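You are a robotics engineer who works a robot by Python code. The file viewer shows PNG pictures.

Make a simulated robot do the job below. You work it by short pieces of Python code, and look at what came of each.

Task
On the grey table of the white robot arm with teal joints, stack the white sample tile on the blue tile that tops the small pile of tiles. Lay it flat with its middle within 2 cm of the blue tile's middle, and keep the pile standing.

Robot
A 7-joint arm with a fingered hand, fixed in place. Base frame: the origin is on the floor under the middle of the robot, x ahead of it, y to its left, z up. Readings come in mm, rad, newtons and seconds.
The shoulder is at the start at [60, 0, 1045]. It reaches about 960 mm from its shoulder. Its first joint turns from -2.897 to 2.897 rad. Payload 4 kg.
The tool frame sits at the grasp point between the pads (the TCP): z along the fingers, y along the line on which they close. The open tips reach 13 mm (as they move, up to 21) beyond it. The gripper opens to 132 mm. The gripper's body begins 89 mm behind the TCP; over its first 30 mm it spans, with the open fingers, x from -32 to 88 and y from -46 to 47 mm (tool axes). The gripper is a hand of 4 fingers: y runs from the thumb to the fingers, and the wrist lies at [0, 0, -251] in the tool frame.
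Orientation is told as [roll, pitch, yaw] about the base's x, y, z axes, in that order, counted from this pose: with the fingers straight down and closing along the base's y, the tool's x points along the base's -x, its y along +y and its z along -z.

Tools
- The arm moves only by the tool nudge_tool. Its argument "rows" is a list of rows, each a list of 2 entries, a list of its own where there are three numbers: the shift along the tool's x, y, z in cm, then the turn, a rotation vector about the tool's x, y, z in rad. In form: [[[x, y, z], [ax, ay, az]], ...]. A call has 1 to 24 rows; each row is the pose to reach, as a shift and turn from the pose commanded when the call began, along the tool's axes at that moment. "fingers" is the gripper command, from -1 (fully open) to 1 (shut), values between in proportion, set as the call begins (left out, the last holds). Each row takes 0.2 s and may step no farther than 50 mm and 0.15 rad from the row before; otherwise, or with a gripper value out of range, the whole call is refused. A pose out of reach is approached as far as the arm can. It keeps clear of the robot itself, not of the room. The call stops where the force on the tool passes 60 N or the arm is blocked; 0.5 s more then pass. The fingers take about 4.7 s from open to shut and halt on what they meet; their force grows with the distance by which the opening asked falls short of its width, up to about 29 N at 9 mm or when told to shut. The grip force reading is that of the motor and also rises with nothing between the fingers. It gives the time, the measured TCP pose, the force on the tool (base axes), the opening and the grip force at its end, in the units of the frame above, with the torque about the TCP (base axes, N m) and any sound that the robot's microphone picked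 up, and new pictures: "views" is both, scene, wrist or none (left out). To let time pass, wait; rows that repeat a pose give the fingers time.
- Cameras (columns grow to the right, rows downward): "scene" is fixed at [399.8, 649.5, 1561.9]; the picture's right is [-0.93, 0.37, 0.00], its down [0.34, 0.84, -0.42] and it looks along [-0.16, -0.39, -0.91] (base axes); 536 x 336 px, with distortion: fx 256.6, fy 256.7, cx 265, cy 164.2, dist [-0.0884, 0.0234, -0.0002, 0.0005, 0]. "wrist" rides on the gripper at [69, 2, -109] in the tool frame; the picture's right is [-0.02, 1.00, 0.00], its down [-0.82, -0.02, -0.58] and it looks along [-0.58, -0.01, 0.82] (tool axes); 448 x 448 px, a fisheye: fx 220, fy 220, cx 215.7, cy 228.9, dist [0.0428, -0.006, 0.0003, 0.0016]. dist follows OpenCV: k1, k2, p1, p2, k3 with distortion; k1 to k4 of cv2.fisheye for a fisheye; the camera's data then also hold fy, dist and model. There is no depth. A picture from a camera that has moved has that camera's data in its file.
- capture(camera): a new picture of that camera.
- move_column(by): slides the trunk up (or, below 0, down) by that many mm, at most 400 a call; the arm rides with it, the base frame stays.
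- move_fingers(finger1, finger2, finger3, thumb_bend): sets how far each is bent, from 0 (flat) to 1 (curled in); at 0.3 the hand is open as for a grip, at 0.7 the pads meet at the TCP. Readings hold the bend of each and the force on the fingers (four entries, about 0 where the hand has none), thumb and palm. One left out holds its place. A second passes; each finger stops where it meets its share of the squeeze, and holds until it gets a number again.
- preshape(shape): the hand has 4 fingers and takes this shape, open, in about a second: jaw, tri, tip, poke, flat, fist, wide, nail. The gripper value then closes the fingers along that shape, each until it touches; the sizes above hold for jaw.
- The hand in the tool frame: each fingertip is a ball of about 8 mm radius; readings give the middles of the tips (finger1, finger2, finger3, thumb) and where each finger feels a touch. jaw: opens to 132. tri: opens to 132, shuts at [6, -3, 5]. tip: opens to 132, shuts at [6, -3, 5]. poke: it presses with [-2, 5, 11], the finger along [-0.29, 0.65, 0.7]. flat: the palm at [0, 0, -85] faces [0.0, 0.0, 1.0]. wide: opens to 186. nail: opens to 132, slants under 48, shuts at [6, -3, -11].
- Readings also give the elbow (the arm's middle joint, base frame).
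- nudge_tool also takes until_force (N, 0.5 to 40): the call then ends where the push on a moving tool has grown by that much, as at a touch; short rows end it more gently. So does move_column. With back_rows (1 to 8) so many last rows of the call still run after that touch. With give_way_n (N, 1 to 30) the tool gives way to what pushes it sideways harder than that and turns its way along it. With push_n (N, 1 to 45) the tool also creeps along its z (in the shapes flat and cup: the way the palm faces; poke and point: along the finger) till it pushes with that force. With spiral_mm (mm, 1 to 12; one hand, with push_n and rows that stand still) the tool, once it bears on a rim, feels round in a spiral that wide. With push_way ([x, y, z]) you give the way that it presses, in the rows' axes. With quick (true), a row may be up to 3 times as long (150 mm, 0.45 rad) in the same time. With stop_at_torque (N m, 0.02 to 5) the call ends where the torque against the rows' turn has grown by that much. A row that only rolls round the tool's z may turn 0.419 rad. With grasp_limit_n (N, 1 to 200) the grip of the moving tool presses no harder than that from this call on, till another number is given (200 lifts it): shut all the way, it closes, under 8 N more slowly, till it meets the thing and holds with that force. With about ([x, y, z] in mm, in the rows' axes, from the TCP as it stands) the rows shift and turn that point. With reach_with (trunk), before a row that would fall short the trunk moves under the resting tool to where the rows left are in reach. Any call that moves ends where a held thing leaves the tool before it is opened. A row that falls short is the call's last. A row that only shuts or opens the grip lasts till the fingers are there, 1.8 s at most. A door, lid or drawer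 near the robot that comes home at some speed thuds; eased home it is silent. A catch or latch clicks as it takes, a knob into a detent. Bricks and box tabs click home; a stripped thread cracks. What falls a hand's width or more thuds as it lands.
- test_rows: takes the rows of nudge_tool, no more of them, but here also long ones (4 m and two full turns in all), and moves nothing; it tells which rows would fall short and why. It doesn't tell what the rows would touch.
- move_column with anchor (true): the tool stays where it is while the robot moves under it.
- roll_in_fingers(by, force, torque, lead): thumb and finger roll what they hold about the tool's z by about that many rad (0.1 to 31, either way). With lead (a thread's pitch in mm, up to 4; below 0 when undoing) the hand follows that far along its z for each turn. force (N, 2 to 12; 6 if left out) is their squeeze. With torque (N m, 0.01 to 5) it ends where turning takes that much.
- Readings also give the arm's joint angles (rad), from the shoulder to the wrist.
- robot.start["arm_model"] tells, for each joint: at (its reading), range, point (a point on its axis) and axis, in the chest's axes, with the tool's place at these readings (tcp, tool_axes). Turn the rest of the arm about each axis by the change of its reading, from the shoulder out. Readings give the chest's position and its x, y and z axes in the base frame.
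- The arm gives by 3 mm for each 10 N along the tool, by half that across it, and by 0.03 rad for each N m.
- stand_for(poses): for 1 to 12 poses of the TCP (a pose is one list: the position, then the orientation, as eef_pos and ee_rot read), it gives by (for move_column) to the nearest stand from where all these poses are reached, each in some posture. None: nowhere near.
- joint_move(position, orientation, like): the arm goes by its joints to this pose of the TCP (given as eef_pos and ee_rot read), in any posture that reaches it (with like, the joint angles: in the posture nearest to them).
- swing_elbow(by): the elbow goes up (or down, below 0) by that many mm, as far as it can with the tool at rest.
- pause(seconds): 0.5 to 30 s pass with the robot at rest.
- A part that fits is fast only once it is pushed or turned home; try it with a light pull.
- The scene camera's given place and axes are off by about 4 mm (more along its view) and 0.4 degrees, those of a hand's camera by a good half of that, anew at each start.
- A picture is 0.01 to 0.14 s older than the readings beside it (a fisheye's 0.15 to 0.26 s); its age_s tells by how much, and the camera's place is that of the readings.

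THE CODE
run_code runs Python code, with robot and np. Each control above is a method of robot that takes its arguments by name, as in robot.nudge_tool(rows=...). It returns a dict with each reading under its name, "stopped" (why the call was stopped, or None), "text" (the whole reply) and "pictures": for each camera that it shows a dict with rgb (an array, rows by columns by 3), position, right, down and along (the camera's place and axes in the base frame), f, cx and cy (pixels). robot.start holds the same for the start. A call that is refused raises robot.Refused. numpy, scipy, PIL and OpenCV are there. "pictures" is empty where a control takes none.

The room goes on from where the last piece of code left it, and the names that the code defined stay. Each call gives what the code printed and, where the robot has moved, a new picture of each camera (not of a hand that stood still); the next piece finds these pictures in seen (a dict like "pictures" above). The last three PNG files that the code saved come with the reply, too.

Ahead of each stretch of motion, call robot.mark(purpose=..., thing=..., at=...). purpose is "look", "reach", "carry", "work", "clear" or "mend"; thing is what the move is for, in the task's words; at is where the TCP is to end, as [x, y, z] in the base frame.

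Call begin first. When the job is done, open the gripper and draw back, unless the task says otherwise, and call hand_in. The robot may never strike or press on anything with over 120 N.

Request:
begin()

```text
The code runs in /workdir/runs/start0.
time_s: 0.0
eef_pos: [487.8, -1.9, 1035.5]
ee_rot: [-0.001, 0.0, -0.001]
contact_force: [0.1, -0.7, 1.0]
ft_torque: [0.0, -0.01, -0.03]
gripper_width: 131.8
grasp_force: 0.1
shape: jaw
bend: [0.3, 0.3, 0.3, 0.3]
finger forces: [0.0, 0.0, 0.0, 0.0, 0.0, 0.0]
fingertips: [[17.8, 73.9, 4.7], [-18.1, 73.9, 5.3], [-17.7, -73.6, 5.7], [18.0, -73.9, 5.2]]
joint angles: [-0.007, 0.215, -0.01, 1.808, 0.002, 1.119, -1.576]
elbow: [175.5, 1.9, 1395.8]
trunk travel left (down, up): [-490.0, 100.0]
chest position: [-0.3, -0.3, 1045.5]
chest axes: [[1.0, 0.0004, -0.0002], [-0.0004, 1.0, 0.0], [0.0002, 0.0, 1.0]]
at 0 s; pictures: scene, wrist
```

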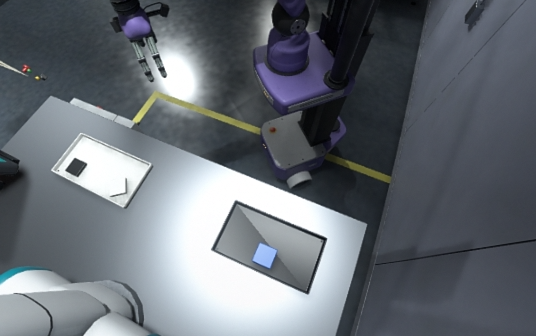

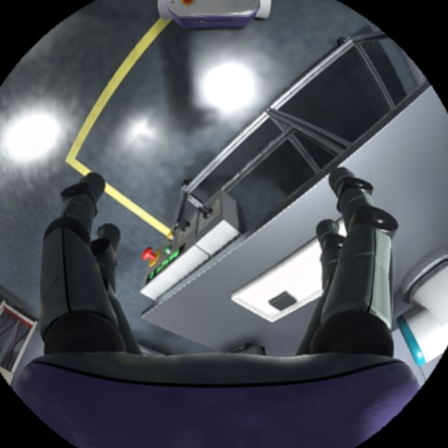

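```python
import cv2, numpy as np
from PIL import Image
S=robot.start
print(S.keys())
for k,v in S['pictures'].items():
    print(k,{a:b for a,b in v.items() if a!='rgb'})
print(S['arm_model'])
sc=S['pictures']['scene']['rgb']
Image.fromarray(sc).resize((536*3,336*3),Image.LANCZOS).save('s.png')
def crop(img,x0,y0,x1,y1,k,name):
    Image.fromarray(img[y0:y1,x0:x1]).resize(((x1-x0)*k,(y1-y0)*k),Image.BICUBIC).save(name)
crop(sc,40,120,170,220,8,'a.png')
crop(sc,200,190,340,300,8,'b.png')
```

```text
dict_keys(['stopped', 'text', 'time_s', 'eef_pos', 'ee_rot', 'contact_force', 'ft_torque', 'gripper_width', 'grasp_force', 'shape', 'bend', 'finger forces', 'fingertips', 'joint angles', 'elbow', 'trunk travel left (down, up)', 'chest position', 'chest axes', 'pictures', 'arm_model'])
scene {'position': array([ 399.8,  649.5, 1561.9]), 'right': array([-0.9282,  0.3722,  0.    ]), 'down': array([ 0.338 ,  0.8431, -0.4183]), 'along': array([-0.1557, -0.3883, -0.9083]), 'f': 256.6, 'cx': 265.0, 'cy': 164.2, 'fy': 256.7, 'dist': array([-0.0884,  0.0234, -0.0002,  0.0005,  0.    ]), 'model': 'radial', 'age_s': 0.086}
wrist {'position': array([ 4.1800e+02, -4.0000e-01,  1.1458e+03]), 'right': array([0.0252, 0.9997, 0.0017]), 'down': array([ 0.8156, -0.0215,  0.5783]), 'along': array([ 0.5781, -0.0132, -0.8158]), 'f': 220.0, 'cx': 215.7, 'cy': 228.9, 'fy': 220.0, 'dist': array([ 0.0428, -0.006 ,  0.0003,  0.0016]), 'model': 'fisheye', 'age_s': 0.211}
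{'at': [-0.00716, 0.21398, -0.01117, 1.80903, 0.00244, 1.11876, -1.57621], 'range': [[-2.86234, 2.86234], [-1.46608, 2.05949], [-2.56563, 2.56563], [0.03491, 2.56563], [-2.86234, 2.86234], [-2.00713, 2.00713], [-3.00197, 3.00197]], 'point': [[59.9, 0.0, -165.4], [59.8, 0.0, 0.2], [83.4, 0.1, 108.6], [174.9, 0.3, 353.5], [286.4, -0.1, 341.0], [488.5, -1.1, 242.9], [488.5, -1.1, 172.9]], 'axis': [[0.0002, 0.0, -1.0], [-0.0071, 1.0, 0.0], [0.2121, 0.0015, 0.9772], [0.0039, 1.0, -0.0023], [0.8996, -0.0045, -0.4367], [0.0049, 1.0, -0.0001], [0.0002, -0.0001, -1.0]], 'slides': [False, False, False, False, False, False, False], 'tcp': [488.5, -1.2, -8.4], 'tool_axes': [[-1.0, -0.0005, -0.0002], [-0.0005, 1.0, -0.0001], [0.0002, -0.0001, -1.0]]}
at 0 s; pictures: s.png, a.png, b.png
```

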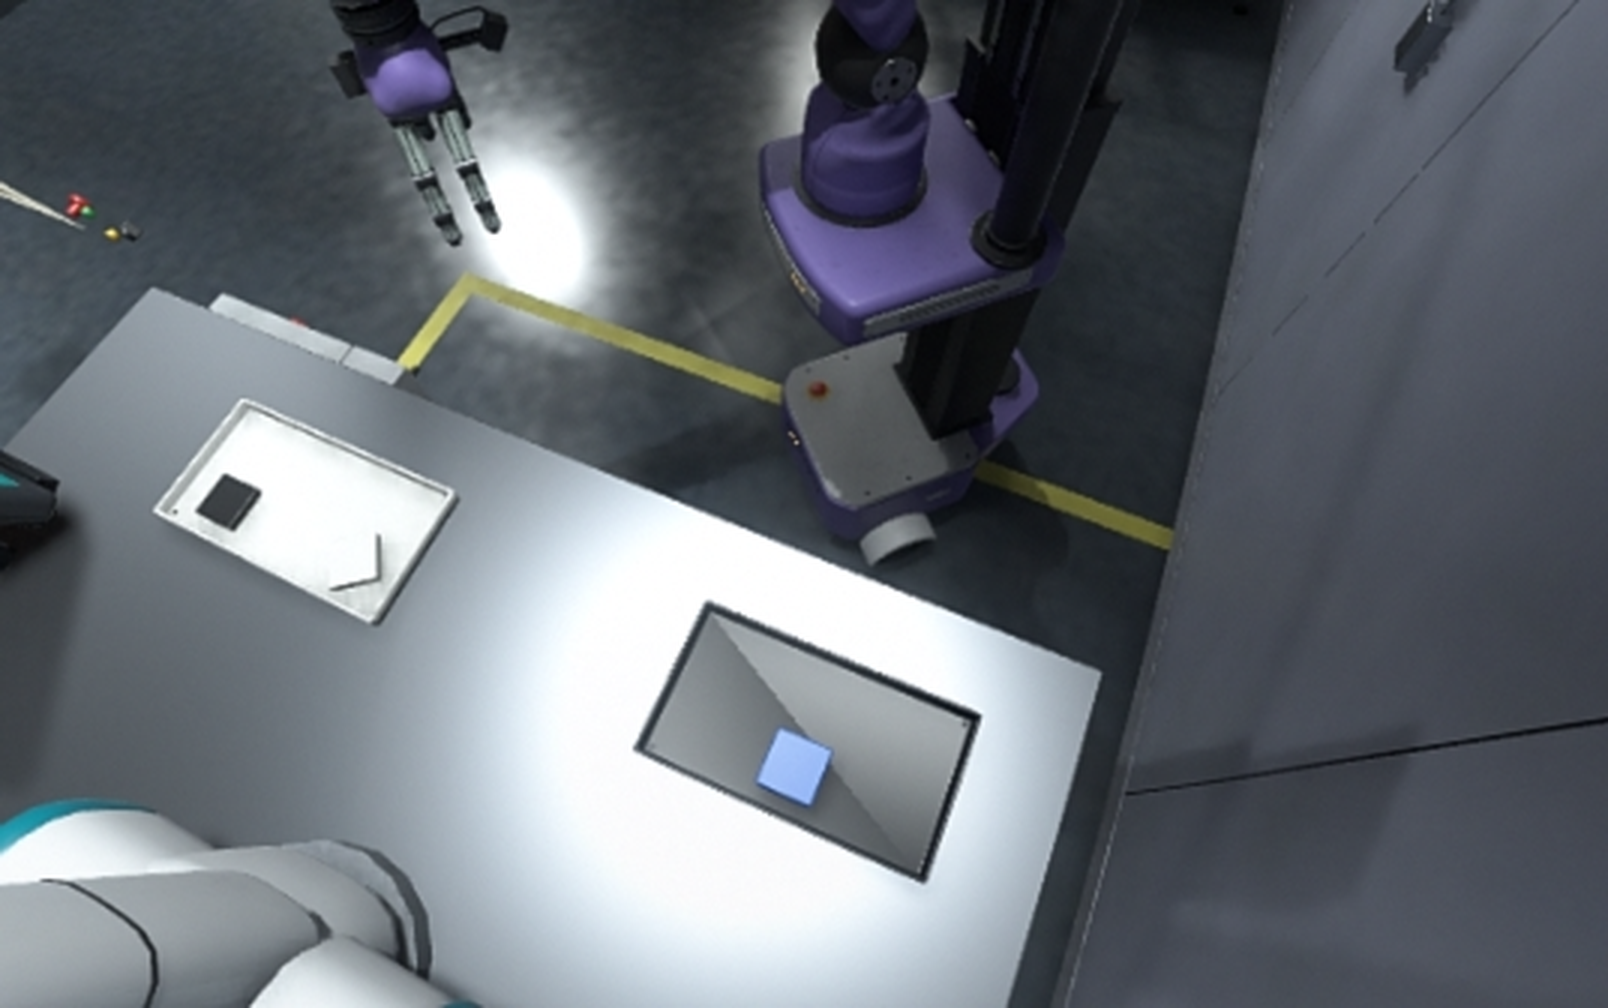

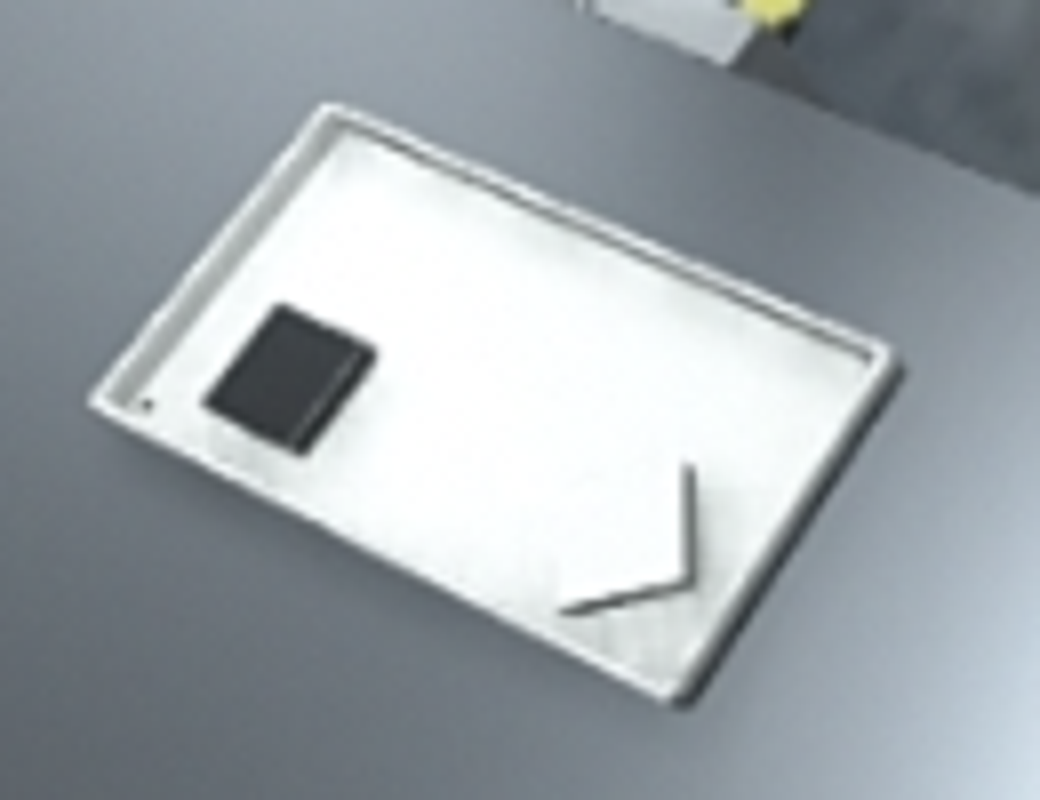

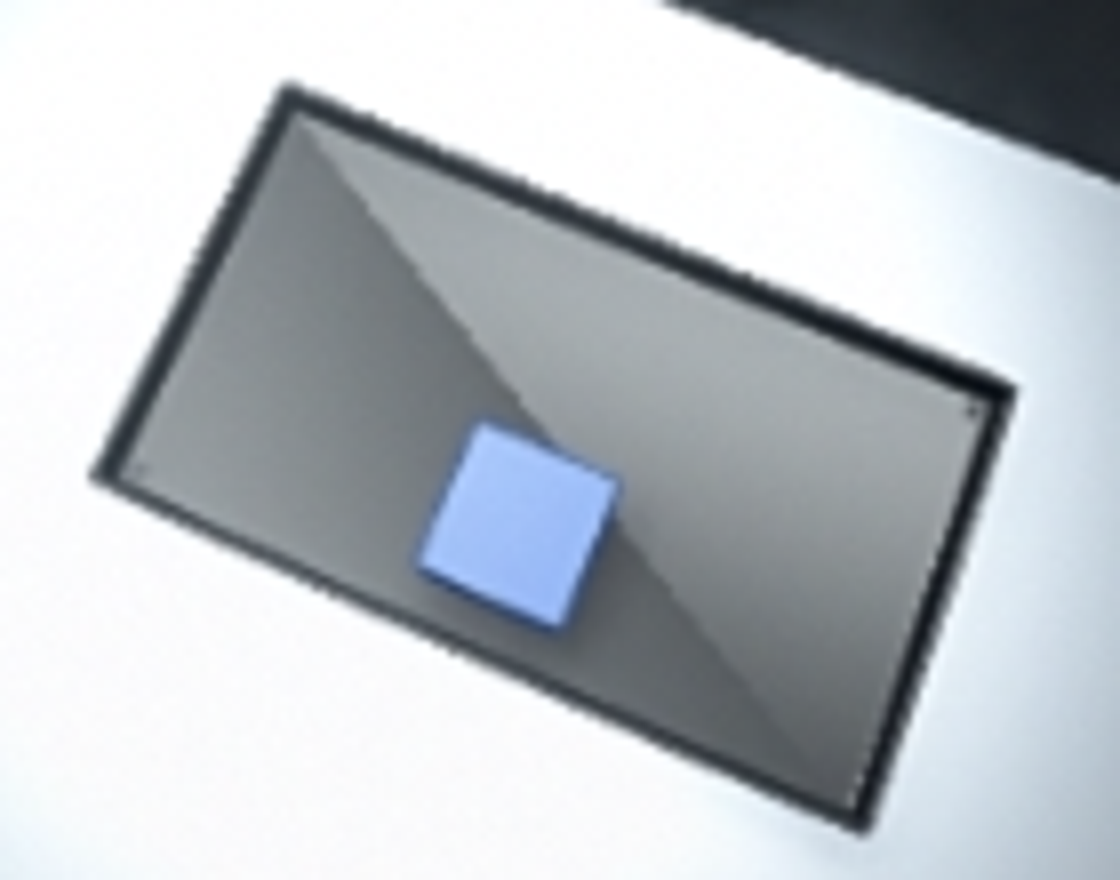

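```python
def avg(cam,n=8):
    ps=[robot.capture(camera=cam) for _ in range(n)]
    ps=[p['pictures'][cam] if 'pictures' in p else p for p in ps]
    P=dict(ps[0]); P['rgb']=np.mean([p['rgb'].astype(float) for p in ps],0).round().astype(np.uint8)
    return P
SC0=avg('scene'); W0=avg('wrist')
def K(P): return np.array([[P['f'],0,P['cx']],[0,P['fy'],P['cy']],[0,0,1.]])
def Rc(P): return np.array([P['right'],P['down'],P['along']]).T
def ray(P,u,v):
    pt=np.array([[[u,v]]],float)
    if P['model']=='fisheye':
        x=(u-P['cx'])/P['f']; y=(v-P['cy'])/P['fy']; td=np.hypot(x,y); t=td; k=P['dist']
        for _ in range(30): t=td/(1+k[0]*t**2+k[1]*t**4+k[2]*t**6+k[3]*t**8)
        d=np.array([x/td*np.sin(t),y/td*np.sin(t),np.cos(t)])
    else:
        x,y=cv2.undistortPoints(pt,K(P),np.array(P['dist']))[0,0]; d=np.array([x,y,1.])
    d=Rc(P)@d; return d/np.linalg.norm(d)
def proj(P,X):
    X=np.atleast_2d(X).astype(float); c=(X-P['position'])@Rc(P)
    if P['model']=='fisheye':
        r=np.hypot(c[:,0],c[:,1]); t=np.arctan2(r,c[:,2]); k=P['dist']; td=t*(1+k[0]*t**2+k[1]*t**4+k[2]*t**6+k[3]*t**8)
        return np.c_[P['cx']+P['f']*td*c[:,0]/r,P['cy']+P['fy']*td*c[:,1]/r]
    return cv2.projectPoints(c,np.zeros(3),np.zeros(3),K(P),np.array(P['dist']))[0][:,0]
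def onz(P,u,v,z):
    d=ray(P,u,v); return P['position']+d*(z-P['position'][2])/d[2]
def tri(obs):
    A=np.zeros((3,3));b=np.zeros(3)
    for P,u,v in obs:
        d=ray(P,u,v);M=np.eye(3)-np.outer(d,d);A+=M;b+=M@P['position']
    X=np.linalg.solve(A,b)
    return X,[np.linalg.norm(np.cross(X-P['position'],ray(P,u,v))).round(1) for P,u,v in obs]
crop(W0['rgb'],130,190,448,380,4,'a.png')
crop(W0['rgb'],220,240,340,340,8,'b.png')
Image.fromarray(W0['rgb']).resize((448*2,448*2),Image.LANCZOS).save('s.png')
```

```text
at 0 s; pictures: a.png, b.png, s.png
```

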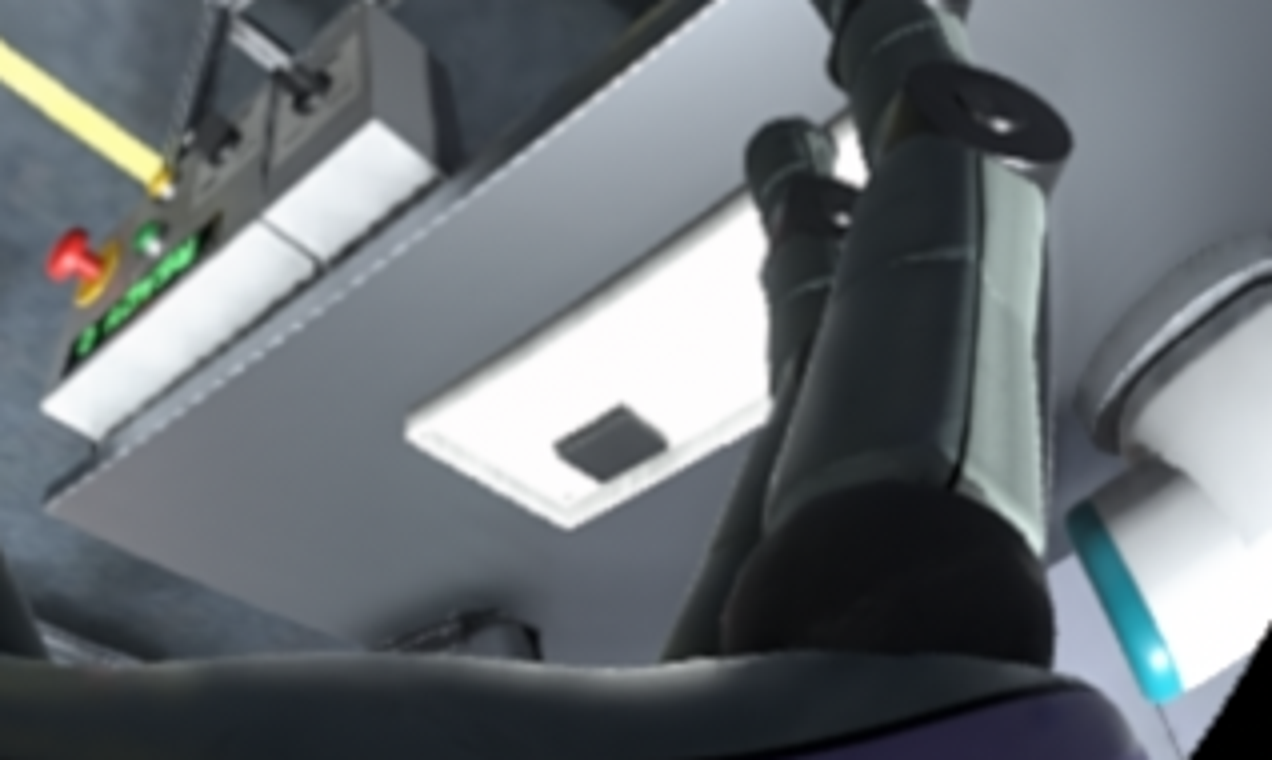

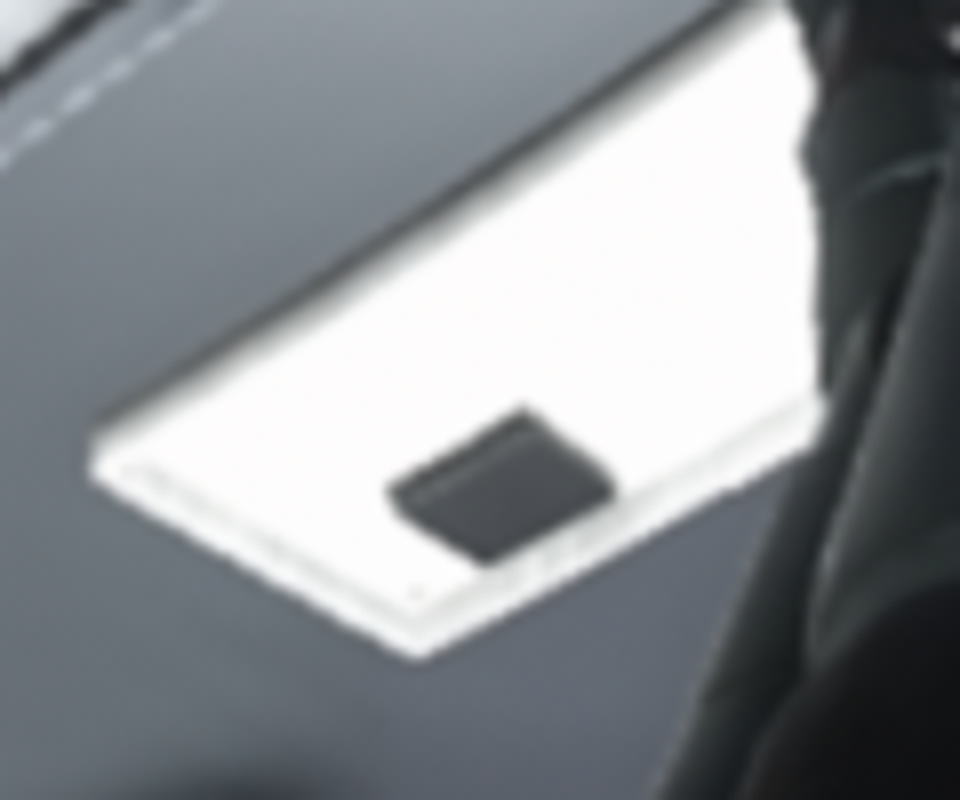

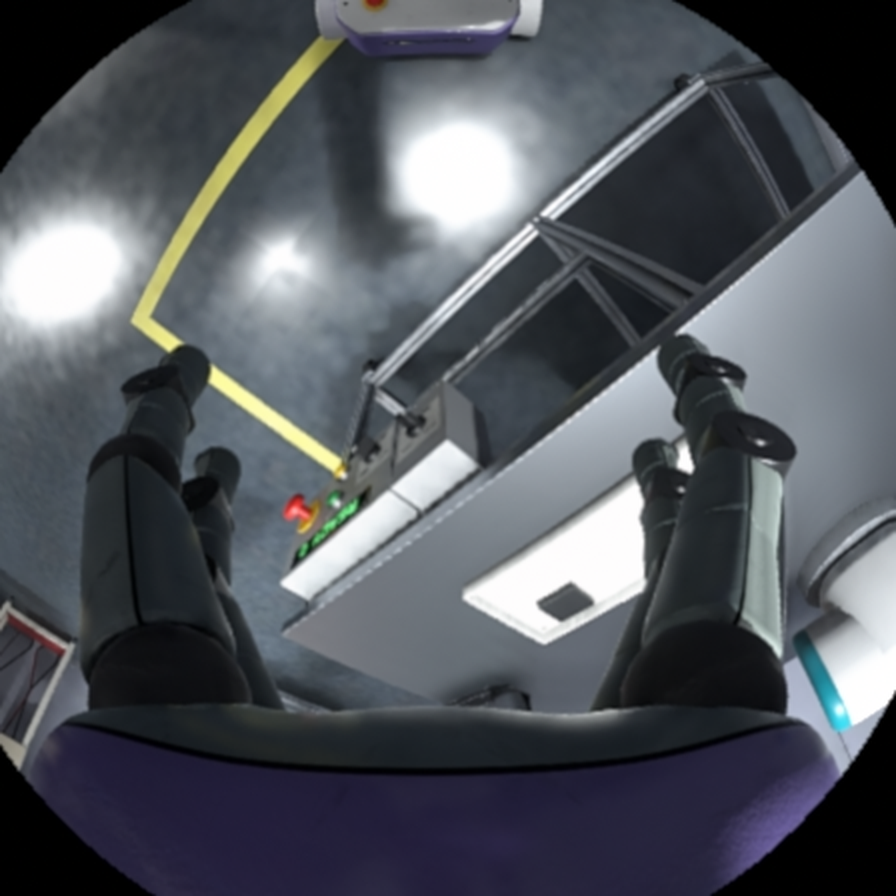

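```python
def c2(x0,y0,k): return lambda X,Y:(x0+X/k-0.5,y0+Y/k-0.5)
sa=c2(40,120,8); sb=c2(200,190,8); wb=c2(220,240,8); wa=c2(130,190,4); s3=c2(0,0,3)
for n,a,b in [('tray1',sa(328,100),wb(88,465)),('tray2',sa(88,403),wb(415,662)),('table',s3(152,287),wa(48,510)),
  ('blk far',sa(202,402),wb(484,568)),('blk1',sa(280,302),wb(398,510)),('screw',sa(148,404),wb(416,592))]:
    print(n,tri([(SC0,*a),(W0,*b)]))
for z in (780,800,820):
    print(z)
    for n,p in [('w1',sa(684,462)),('w2',sa(684,574)),('w3',sa(558,606)),('b1',sb(482,420)),('b2',sb(620,480)),('b3',sb(562,630)),('b4',sb(418,562)),('tr3',sa(893,348)),('tr4',sa(672,700))]:
        print(' ',n,onz(SC0,*p,z).round(1))
g=SC0['rgb'][160:215,90:150].astype(float)
g=np.clip((g-215)/40*255,0,255).astype(np.uint8)
Image.fromarray(g).resize((60*16,55*16),Image.BICUBIC).save('a.png')
crop(SC0['rgb'],240,232,290,282,18,'b.png')
```

```text
tray1 (array([801.47525972,  19.52906239, 865.37296184]), [np.float64(5.4), np.float64(5.4)])
tray2 (array([906.18704   , 125.03801923, 868.16115483]), [np.float64(3.0), np.float64(3.0)])
table (array([ 915.3089751 , -212.12256108,  847.84173755]), [np.float64(5.8), np.float64(5.8)])
blk far (array([863.45165109, 139.64700747, 863.33625157]), [np.float64(4.0), np.float64(4.0)])
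blk1 (array([828.81470995, 107.69028735, 864.48235999]), [np.float64(4.4), np.float64(4.4)])
screw (array([891.53952985, 124.90545921, 852.91462447]), [np.float64(4.6), np.float64(4.6)])
780
  w1 [721.1 184.8 780. ]
  w2 [729.  234.9 780. ]
  w3 [781.9 229.1 780. ]
  b1 [374.7 545.1 780. ]
  b2 [335.7 584.1 780. ]
  b3 [375.2 624.5 780. ]
  b4 [414.7 583.5 780. ]
  tr3 [625.9 166.  780. ]
  tr4 [742.5 286.6 780. ]
800
  w1 [712.9 196.7 800. ]
  w2 [720.6 245.5 800. ]
  w3 [772.1 239.9 800. ]
  b1 [375.4 547.8 800. ]
  b2 [337.3 585.7 800. ]
  b3 [375.8 625.1 800. ]
  b4 [414.3 585.2 800. ]
  tr3 [620.1 178.4 800. ]
  tr4 [733.7 295.9 800. ]
820
  w1 [704.6 208.6 820. ]
  w2 [712.2 256.1 820. ]
  w3 [762.3 250.6 820. ]
  b1 [376.  550.4 820. ]
  b2 [338.9 587.4 820. ]
  b3 [376.4 625.8 820. ]
  b4 [413.9 586.9 820. ]
  tr3 [614.3 190.7 820. ]
  tr4 [725.  305.2 820. ]
at 0 s; pictures: a.png, b.png
```

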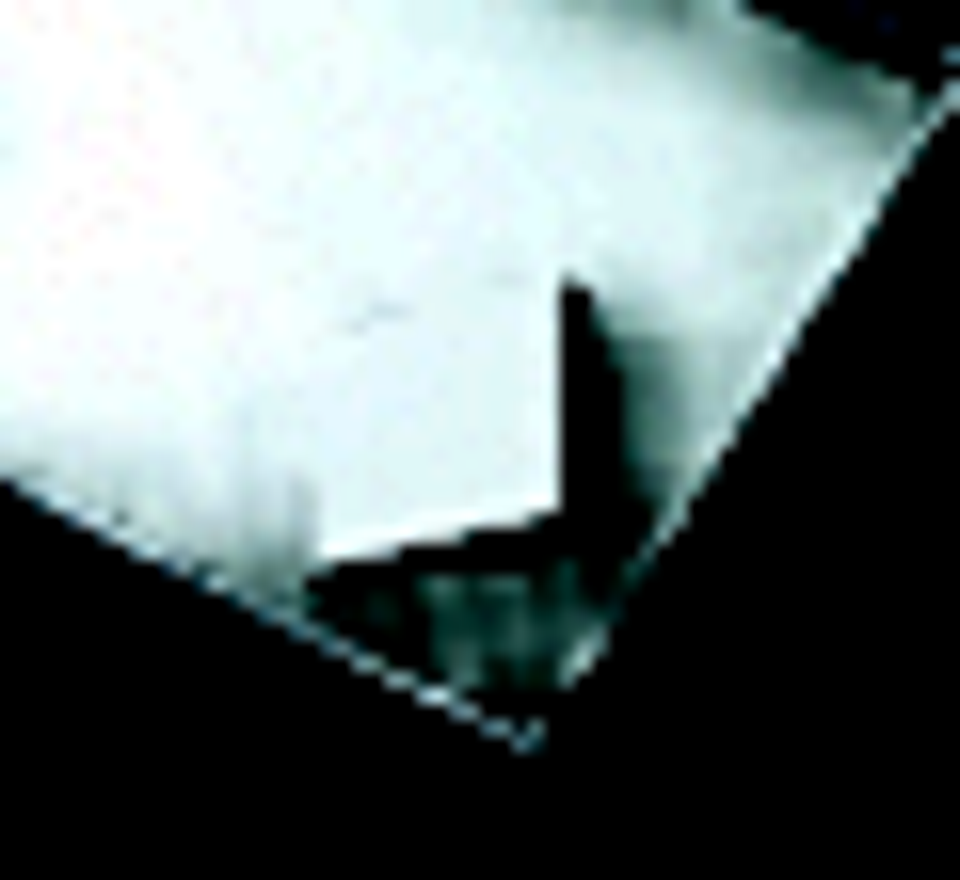

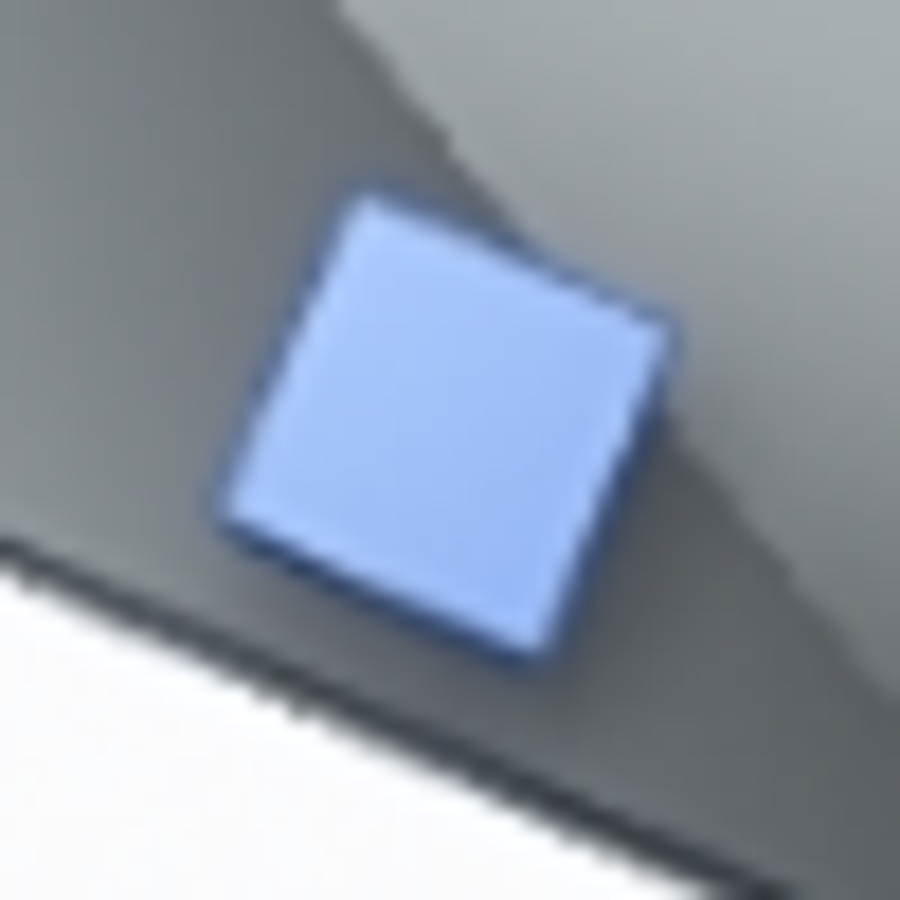

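```python
def ortho(P,z,x0,x1,y0,y1,k,name=None,grid=50,gam=None):
    # picture: up = +x, left = +y
    xs=np.arange(x1,x0,-1/k); ys=np.arange(y1,y0,-1/k)
    XX,YY=np.meshgrid(xs,ys,indexing='ij')
    uv=proj(P,np.c_[XX.ravel(),YY.ravel(),np.full(XX.size,z)]).reshape(*XX.shape,2).astype(np.float32)
    im=cv2.remap(P['rgb'],uv[...,0],uv[...,1],cv2.INTER_CUBIC)
    if gam: im=(255*(im/255.)**gam).astype(np.uint8)
    im=np.ascontiguousarray(im)
    if grid:
        for x in range(int(np.ceil(x0/grid)*grid),x1,grid):
            r=int((x1-x)*k); cv2.line(im,(0,r),(im.shape[1],r),(255,80,0),1); cv2.putText(im,'x%d'%x,(2,r-2),0,0.4,(255,0,0),1)
        for y in range(int(np.ceil(y0/grid)*grid),y1,grid):
            c=int((y1-y)*k); cv2.line(im,(c,0),(c,im.shape[0]),(255,80,0),1); cv2.putText(im,'y%d'%y,(c+2,12),0,0.4,(255,0,0),1)
    if name: Image.fromarray(im).save(name)
    return im
ortho(SC0,864,100,1150,-250,900,0.9,'s.png',100)
ortho(SC0,864,630,790,170,350,5,'a.png',20,3)
for n,p in [('w1',sa(684,462)),('w2',sa(684,574)),('w3',sa(558,606))]:
    print(' ',n,onz(SC0,*p,864).round(1))
```

```text
w1 [686.6 234.7 864. ]
  w2 [693.7 279.4 864. ]
  w3 [740.8 274.3 864. ]
at 0 s; pictures: s.png, a.png
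```

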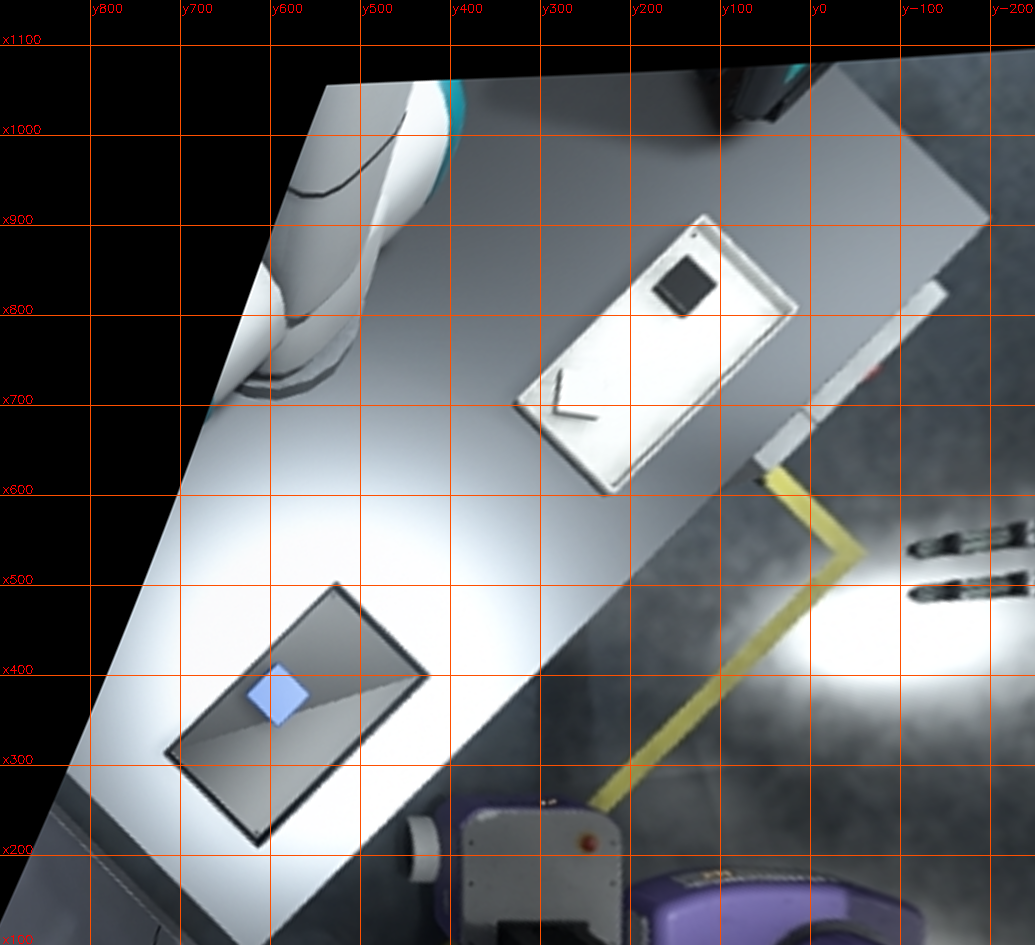

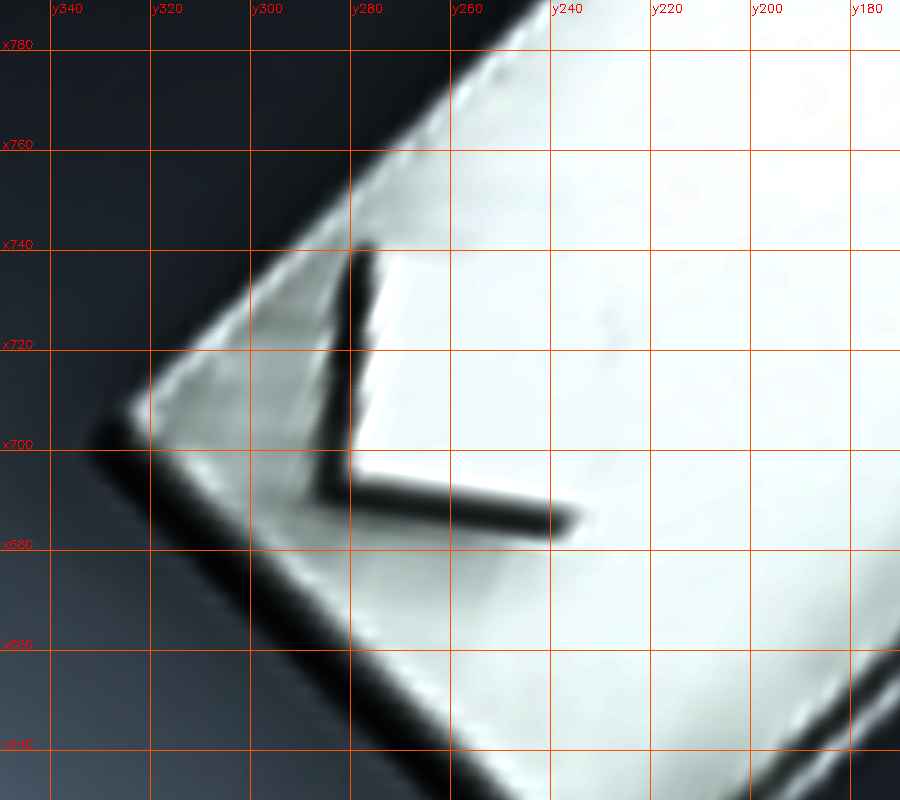

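```python
from scipy.spatial.transform import Rotation as Rot, Slerp
R0=np.diag([-1.,1,-1])
def Rof(rpy): return Rot.from_euler('xyz',rpy).as_matrix()@R0
def show(r):
    for k in ['stopped','time_s','eef_pos','ee_rot','contact_force','ft_torque','gripper_width','grasp_force','shape','bend','finger forces','fingertips','joint angles','elbow','chest position']:
        print(k,r.get(k))
for yaw,yaw2 in ((83,135),(83,45),(-97,-45)):
    print(yaw,robot.stand_for(poses=[[714,254,865,0,0,np.radians(yaw)],[714,254,980,0,0,np.radians(yaw)],[378,592,900,0,0,np.radians(yaw2)],[378,592,1000,0,0,np.radians(yaw2)]])['text'])
robot.mark(purpose='reach',thing='white sample tile',at=[714,254,866])
r=robot.preshape(shape='tri'); print(r['text'])
```

```text
83 by: None
83 by: None
-97 by: None
time_s: 0.9
eef_pos: [487.8, -1.9, 1035.5]
ee_rot: [-0.001, 0.0, 0.001]
contact_force: [0.1, 0.1, -0.7]
ft_torque: [-0.01, 0.01, 0.01]
gripper_width: 131.8
grasp_force: 0.0
shape: tri
bend: [0.3, 0.3, 0.3, 0.3]
finger forces: [0.0, 0.1, 0.1, 0.1, 0.0, 0.0]
fingertips: [[17.8, 73.9, 4.7], [-18.1, 73.9, 5.3], [-17.7, -73.6, 5.7], [18.0, -73.9, 5.2]]
joint angles: [-0.007, 0.215, -0.01, 1.808, 0.002, 1.119, -1.576]
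elbow: [175.5, 1.9, 1395.8]
trunk travel left (down, up): [-490.0, 100.0]
chest position: [-0.3, -0.3, 1045.5]
chest axes: [[1.0, 0.0004, -0.0002], [-0.0004, 1.0, 0.0], [0.0002, 0.0, 1.0]]
at 1 s; pictures: scene, wrist
```

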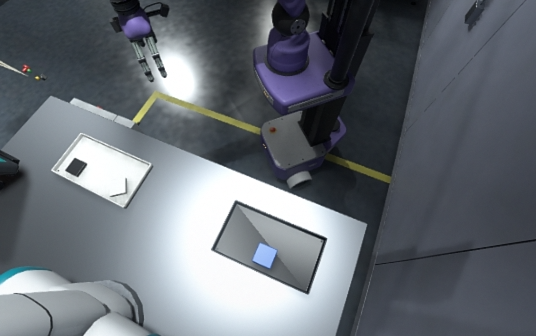

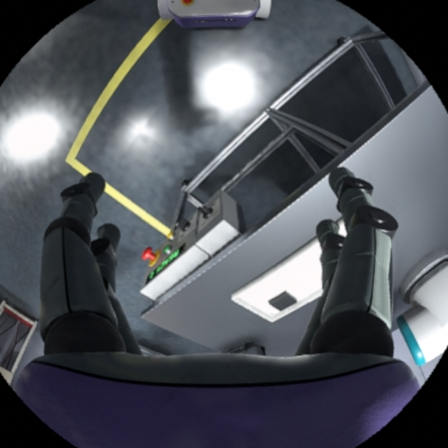

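```python
def Rpose(yaw,lean=0,az=21.2):
    # lean>0: fingers point outward along azimuth az
    a=np.radians(az); ax=np.array([np.sin(a),-np.cos(a),0])
    return Rot.from_rotvec(ax*np.radians(lean)).as_matrix()@Rof([0,0,np.radians(yaw)])
def rpy(R): return Rot.from_matrix(R@R0.T).as_euler('xyz')
print(Rpose(0,10)[:,2])
def sf(p,R): return robot.stand_for(poses=[list(map(float,p))+list(map(float,rpy(R)))])['text']
for yaw in (-7,83):
  for lean in (0,1,2,3,4,6,8,10):
    print(yaw,lean,[sf([714,254,z],Rpose(yaw,lean)) for z in (865,900,950,1000)])
for yaw in (45,135):
    print([sf([378,592,z],Rpose(yaw,0)) for z in (880,900,950,1000)])
for x in (714,710,706,702,698,690): print(x,sf([x,254,865],Rpose(83,0)))
```

```text
[ 0.16189633  0.06279545 -0.98480775]
-7 0 ['by: None', 'by: None', 'by: None', 'by: None']
-7 1 ['by: None', 'by: None', 'by: None', 'by: None']
-7 2 ['by: None', 'by: None', 'by: None', 'by: None']
-7 3 ['by: None', 'by: None', 'by: None', 'by: None']
-7 4 ['by: None', 'by: None', 'by: None', 'by: None']
-7 6 ['by: None', 'by: None', 'by: None', 'by: None']
-7 8 ['by: None', 'by: None', 'by: None', 'by: None']
-7 10 ['by: 0.0', 'by: 0.0', 'by: None', 'by: None']
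83 0 ['by: None', 'by: None', 'by: None', 'by: None']
83 1 ['by: None', 'by: None', 'by: None', 'by: None']
83 2 ['by: None', 'by: None', 'by: None', 'by: None']
83 3 ['by: None', 'by: None', 'by: None', 'by: None']
83 4 ['by: None', 'by: None', 'by: None', 'by: None']
83 6 ['by: None', 'by: None', 'by: None', 'by: None']
83 8 ['by: None', 'by: None', 'by: None', 'by: None']
83 10 ['by: 0.0', 'by: 0.0', 'by: None', 'by: None']
['by: None', 'by: None', 'by: None', 'by: None']
['by: None', 'by: None', 'by: None', 'by: None']
714 by: None
710 by: None
706 by: None
702 by: None
698 by: None
690 by: None
at 1 s; pictures: scene, wrist
```

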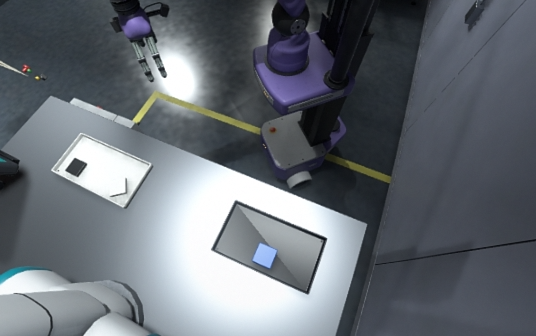

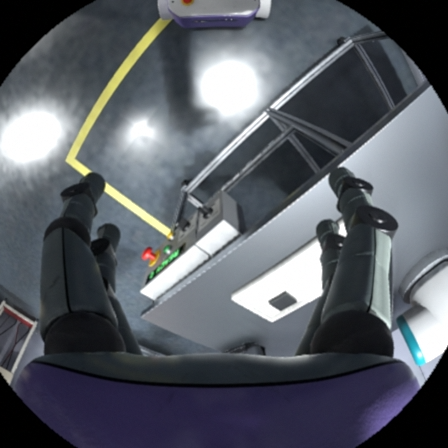

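```python
cur={'p':np.array(r['eef_pos'],float),'R':Rof(r['ee_rot'])}
def row(p,R):
    d=cur['R'].T@(np.array(p,float)-cur['p'])/10; w=Rot.from_matrix(cur['R'].T@R).as_rotvec()
    return [[float(x) for x in d],[float(x) for x in w]]
for lean in (0,4,6,8,10,12,15):
    t=robot.test_rows(rows=[row([690,245,950],Rpose(83,max(lean,10))),row([714,254,900],Rpose(83,lean)),row([714,254,865],Rpose(83,lean))])
    print(lean,t['text'])
for lean in (0,4,8):
    t=robot.test_rows(rows=[row([378,592,950],Rpose(45,lean,62)),row([378,592,900],Rpose(45,lean,62))])
    print(lean,t['text'])
```

```text
0 would fall short: row 2 (row 2: the arm is stretched; short by 6.0 mm and 0.017 rad; the last pose is in reach with the trunk moved by 50.0 mm; with reach_with the robot looks for a place from which the rows are in reach)
fingertips at the last pose, as now bent (base frame): [[639.0, 246.0, 861.0], [644.0, 282.0, 861.0], [791.0, 264.0, 861.0], [786.0, 228.0, 861.0]]
4 every row is in reach
fingertips at the last pose, as now bent (base frame): [[640.0, 246.0, 856.0], [644.0, 282.0, 858.0], [791.0, 264.0, 867.0], [787.0, 228.0, 865.0]]
6 every row is in reach
fingertips at the last pose, as now bent (base frame): [[640.0, 246.0, 854.0], [645.0, 282.0, 856.0], [791.0, 264.0, 869.0], [787.0, 228.0, 867.0]]
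8 every row is in reach
fingertips at the last pose, as now bent (base frame): [[641.0, 246.0, 851.0], [645.0, 282.0, 854.0], [791.0, 264.0, 872.0], [786.0, 228.0, 869.0]]
10 every row is in reach
fingertips at the last pose, as now bent (base frame): [[641.0, 247.0, 849.0], [645.0, 282.0, 852.0], [791.0, 263.0, 874.0], [786.0, 228.0, 871.0]]
12 every row is in reach
fingertips at the last pose, as now bent (base frame): [[642.0, 247.0, 846.0], [646.0, 283.0, 850.0], [790.0, 263.0, 877.0], [786.0, 228.0, 873.0]]
15 every row is in reach
fingertips at the last pose, as now bent (base frame): [[643.0, 247.0, 843.0], [647.0, 283.0, 847.0], [790.0, 263.0, 881.0], [786.0, 228.0, 876.0]]
0 every row is in reach
fingertips at the last pose, as now bent (base frame): [[314.0, 633.0, 897.0], [340.0, 658.0, 897.0], [444.0, 553.0, 897.0], [419.0, 528.0, 897.0]]
4 every row is in reach
fingertips at the last pose, as now bent (base frame): [[314.0, 633.0, 897.0], [340.0, 658.0, 899.0], [444.0, 554.0, 896.0], [419.0, 528.0, 894.0]]
8 every row is in reach
fingertips at the last pose, as now bent (base frame): [[315.0, 633.0, 897.0], [340.0, 658.0, 902.0], [445.0, 554.0, 896.0], [419.0, 529.0, 891.0]]
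at 1 s; pictures: scene, wrist
```

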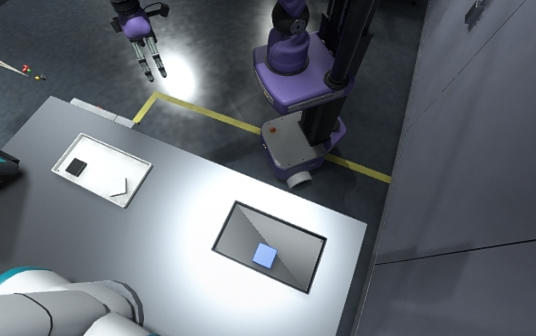

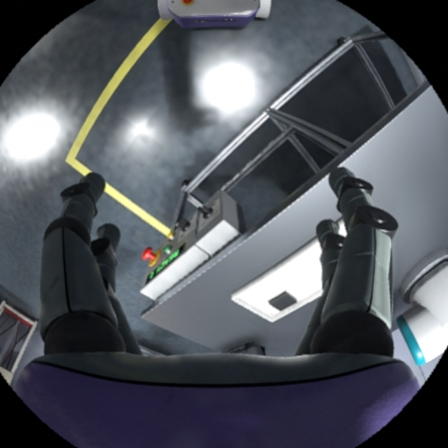

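```python
def ease(n,a=0.25):
    t=np.arange(1,n+1)/n; v=1/(1-a)
    return np.where(t<a,v*t*t/(2*a),np.where(t>1-a,1-v*(1-t)**2/(2*a),v*(t-a/2)))
def line(p,R,n,a=0.25):
    sl=Slerp([0,1],Rot.from_matrix([cur['R'],R]))
    return [(cur['p']+(np.array(p,float)-cur['p'])*s,sl(min(s,1)).as_matrix()) for s in ease(n,a)]
def run(path,**kw):
    r=robot.nudge_tool(rows=[row(p,R) for p,R in path],**kw)
    if r['stopped']: cur['p']=np.array(r['eef_pos'],float); cur['R']=Rof(r['ee_rot'])
    else: cur['p']=np.array(path[-1][0],float); cur['R']=path[-1][1]
    print(r['text']); return r
tgt=[708,236,945]; Rt=Rpose(-97,4,20)
path=line(tgt,Rt,17)
t=robot.test_rows(rows=[row(p,R) for p,R in path]+[row([712,237,870],Rpose(-97,1.5,20))]); print(t['text'])
if 'every row' in t['text']:
    robot.mark(purpose='reach',thing='white sample tile',at=tgt)
    r=run(path,fingers=0.0)
    W1=avg('wrist'); SC1=avg('scene')
    Image.fromarray(W1['rgb']).resize((448*2,448*2),Image.LANCZOS).save('s.png')
```

```text
every row is in reach
fingertips at the last pose, as now bent (base frame): [[789.0, 247.0, 868.0], [784.0, 211.0, 868.0], [638.0, 229.0, 864.0], [642.0, 265.0, 865.0]]
time_s: 4.8
eef_pos: [709.2, 236.8, 945.4]
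ee_rot: [0.062, 0.03, -1.691]
contact_force: [-0.6, 0.2, -0.2]
ft_torque: [0.01, 0.01, -0.01]
gripper_width: 65.3
grasp_force: 0.0
shape: tri
bend: [0.5, 0.5, 0.5, 0.5]
finger forces: [0.1, 0.1, 0.0, 0.0, 0.1, 0.0]
fingertips: [[17.6, 39.6, 4.7], [-18.3, 40.1, 5.3], [-18.0, -39.9, 5.0], [17.3, -40.4, 4.7]]
joint angles: [-0.417, 1.072, -0.236, 0.606, 0.209, 1.41, 0.403]
elbow: [373.8, 131.9, 1190.1]
joints allow a turn about the tool's z of: [2.793, -3.665]
trunk travel left (down, up): [-490.0, 100.0]
chest position: [-0.9, 0.7, 1045.8]
chest axes: [[1.0, 0.0006, -0.0002], [-0.0006, 1.0, -0.0001], [0.0002, 0.0001, 1.0]]
at 5 s; pictures: scene, wrist, s.png
```

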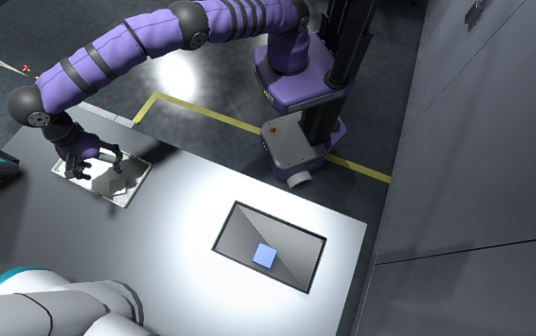

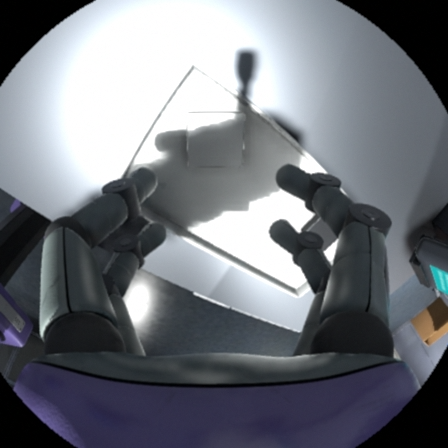

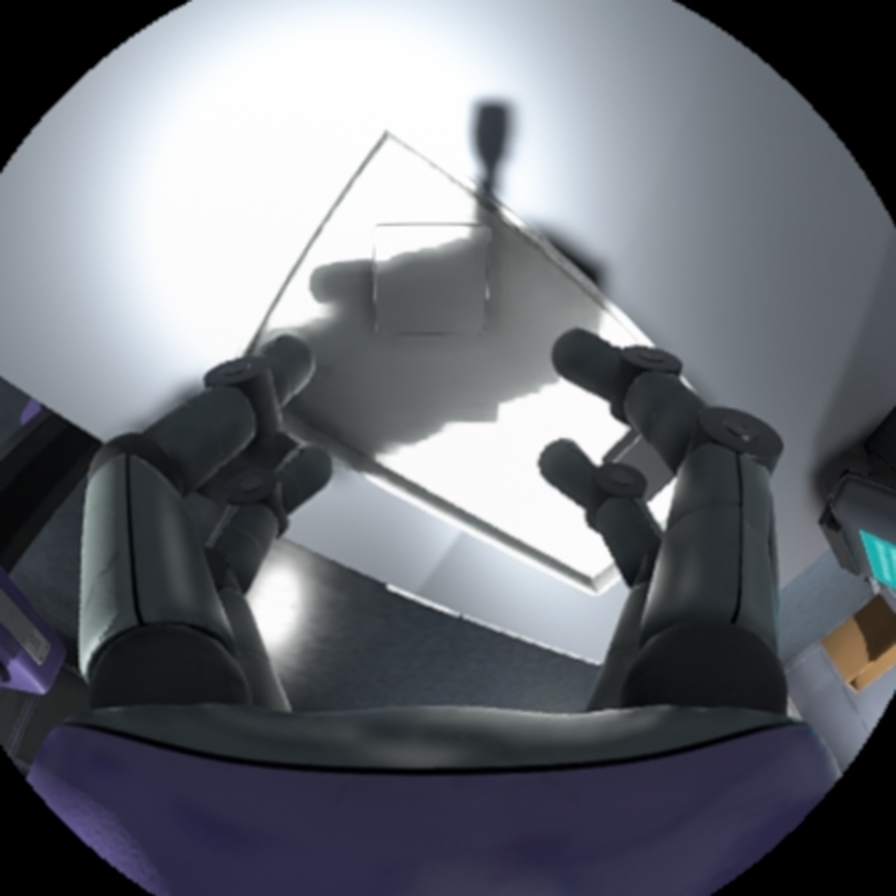

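```python
g=W1['rgb'][50:190,140:300].astype(float)
crop(W1['rgb'],170,95,265,185,10,'a.png')
ortho(W1,864,630,800,170,350,5,'b.png',20)
crop(SC1['rgb'],85,150,165,215,12,'s.png')
print(W1['position'])
w2=c2(0,0,2)
print(tri([(SC0,*sa(672,700)),(W1,*w2(387,131))]))
print(tri([(SC0,*sa(328,100)),(W1,*w2(595,595))]))
print(tri([(W0,*wb(88,465)),(W1,*w2(595,595))]))
for a,b in [(sa(684,462),w2(377,333)),(sa(684,574),w2(376,225)),(sa(558,606),w2(490,225))]:
    print(tri([(SC0,*a),(W1,*b)]))
```

```text
[ 710.7  302.  1057.2]
(array([706.46342894, 328.76122192, 867.53056879]), [np.float64(2.8), np.float64(2.8)])
(array([821.72797017, -11.32795403, 836.82829608]), [np.float64(1.5), np.float64(1.5)])
(array([808.0643485 ,  21.59293429, 856.93450732]), [np.float64(2.2), np.float64(2.2)])
(array([686.84440492, 241.85751994, 867.60110009]), [np.float64(5.0), np.float64(5.0)])
(array([693.89300029, 288.83253748, 873.09910321]), [np.float64(6.1), np.float64(6.1)])
(array([738.31531335, 284.12818154, 877.68821759]), [np.float64(4.8), np.float64(4.8)])
at 5 s; pictures: a.png, b.png, s.png
```

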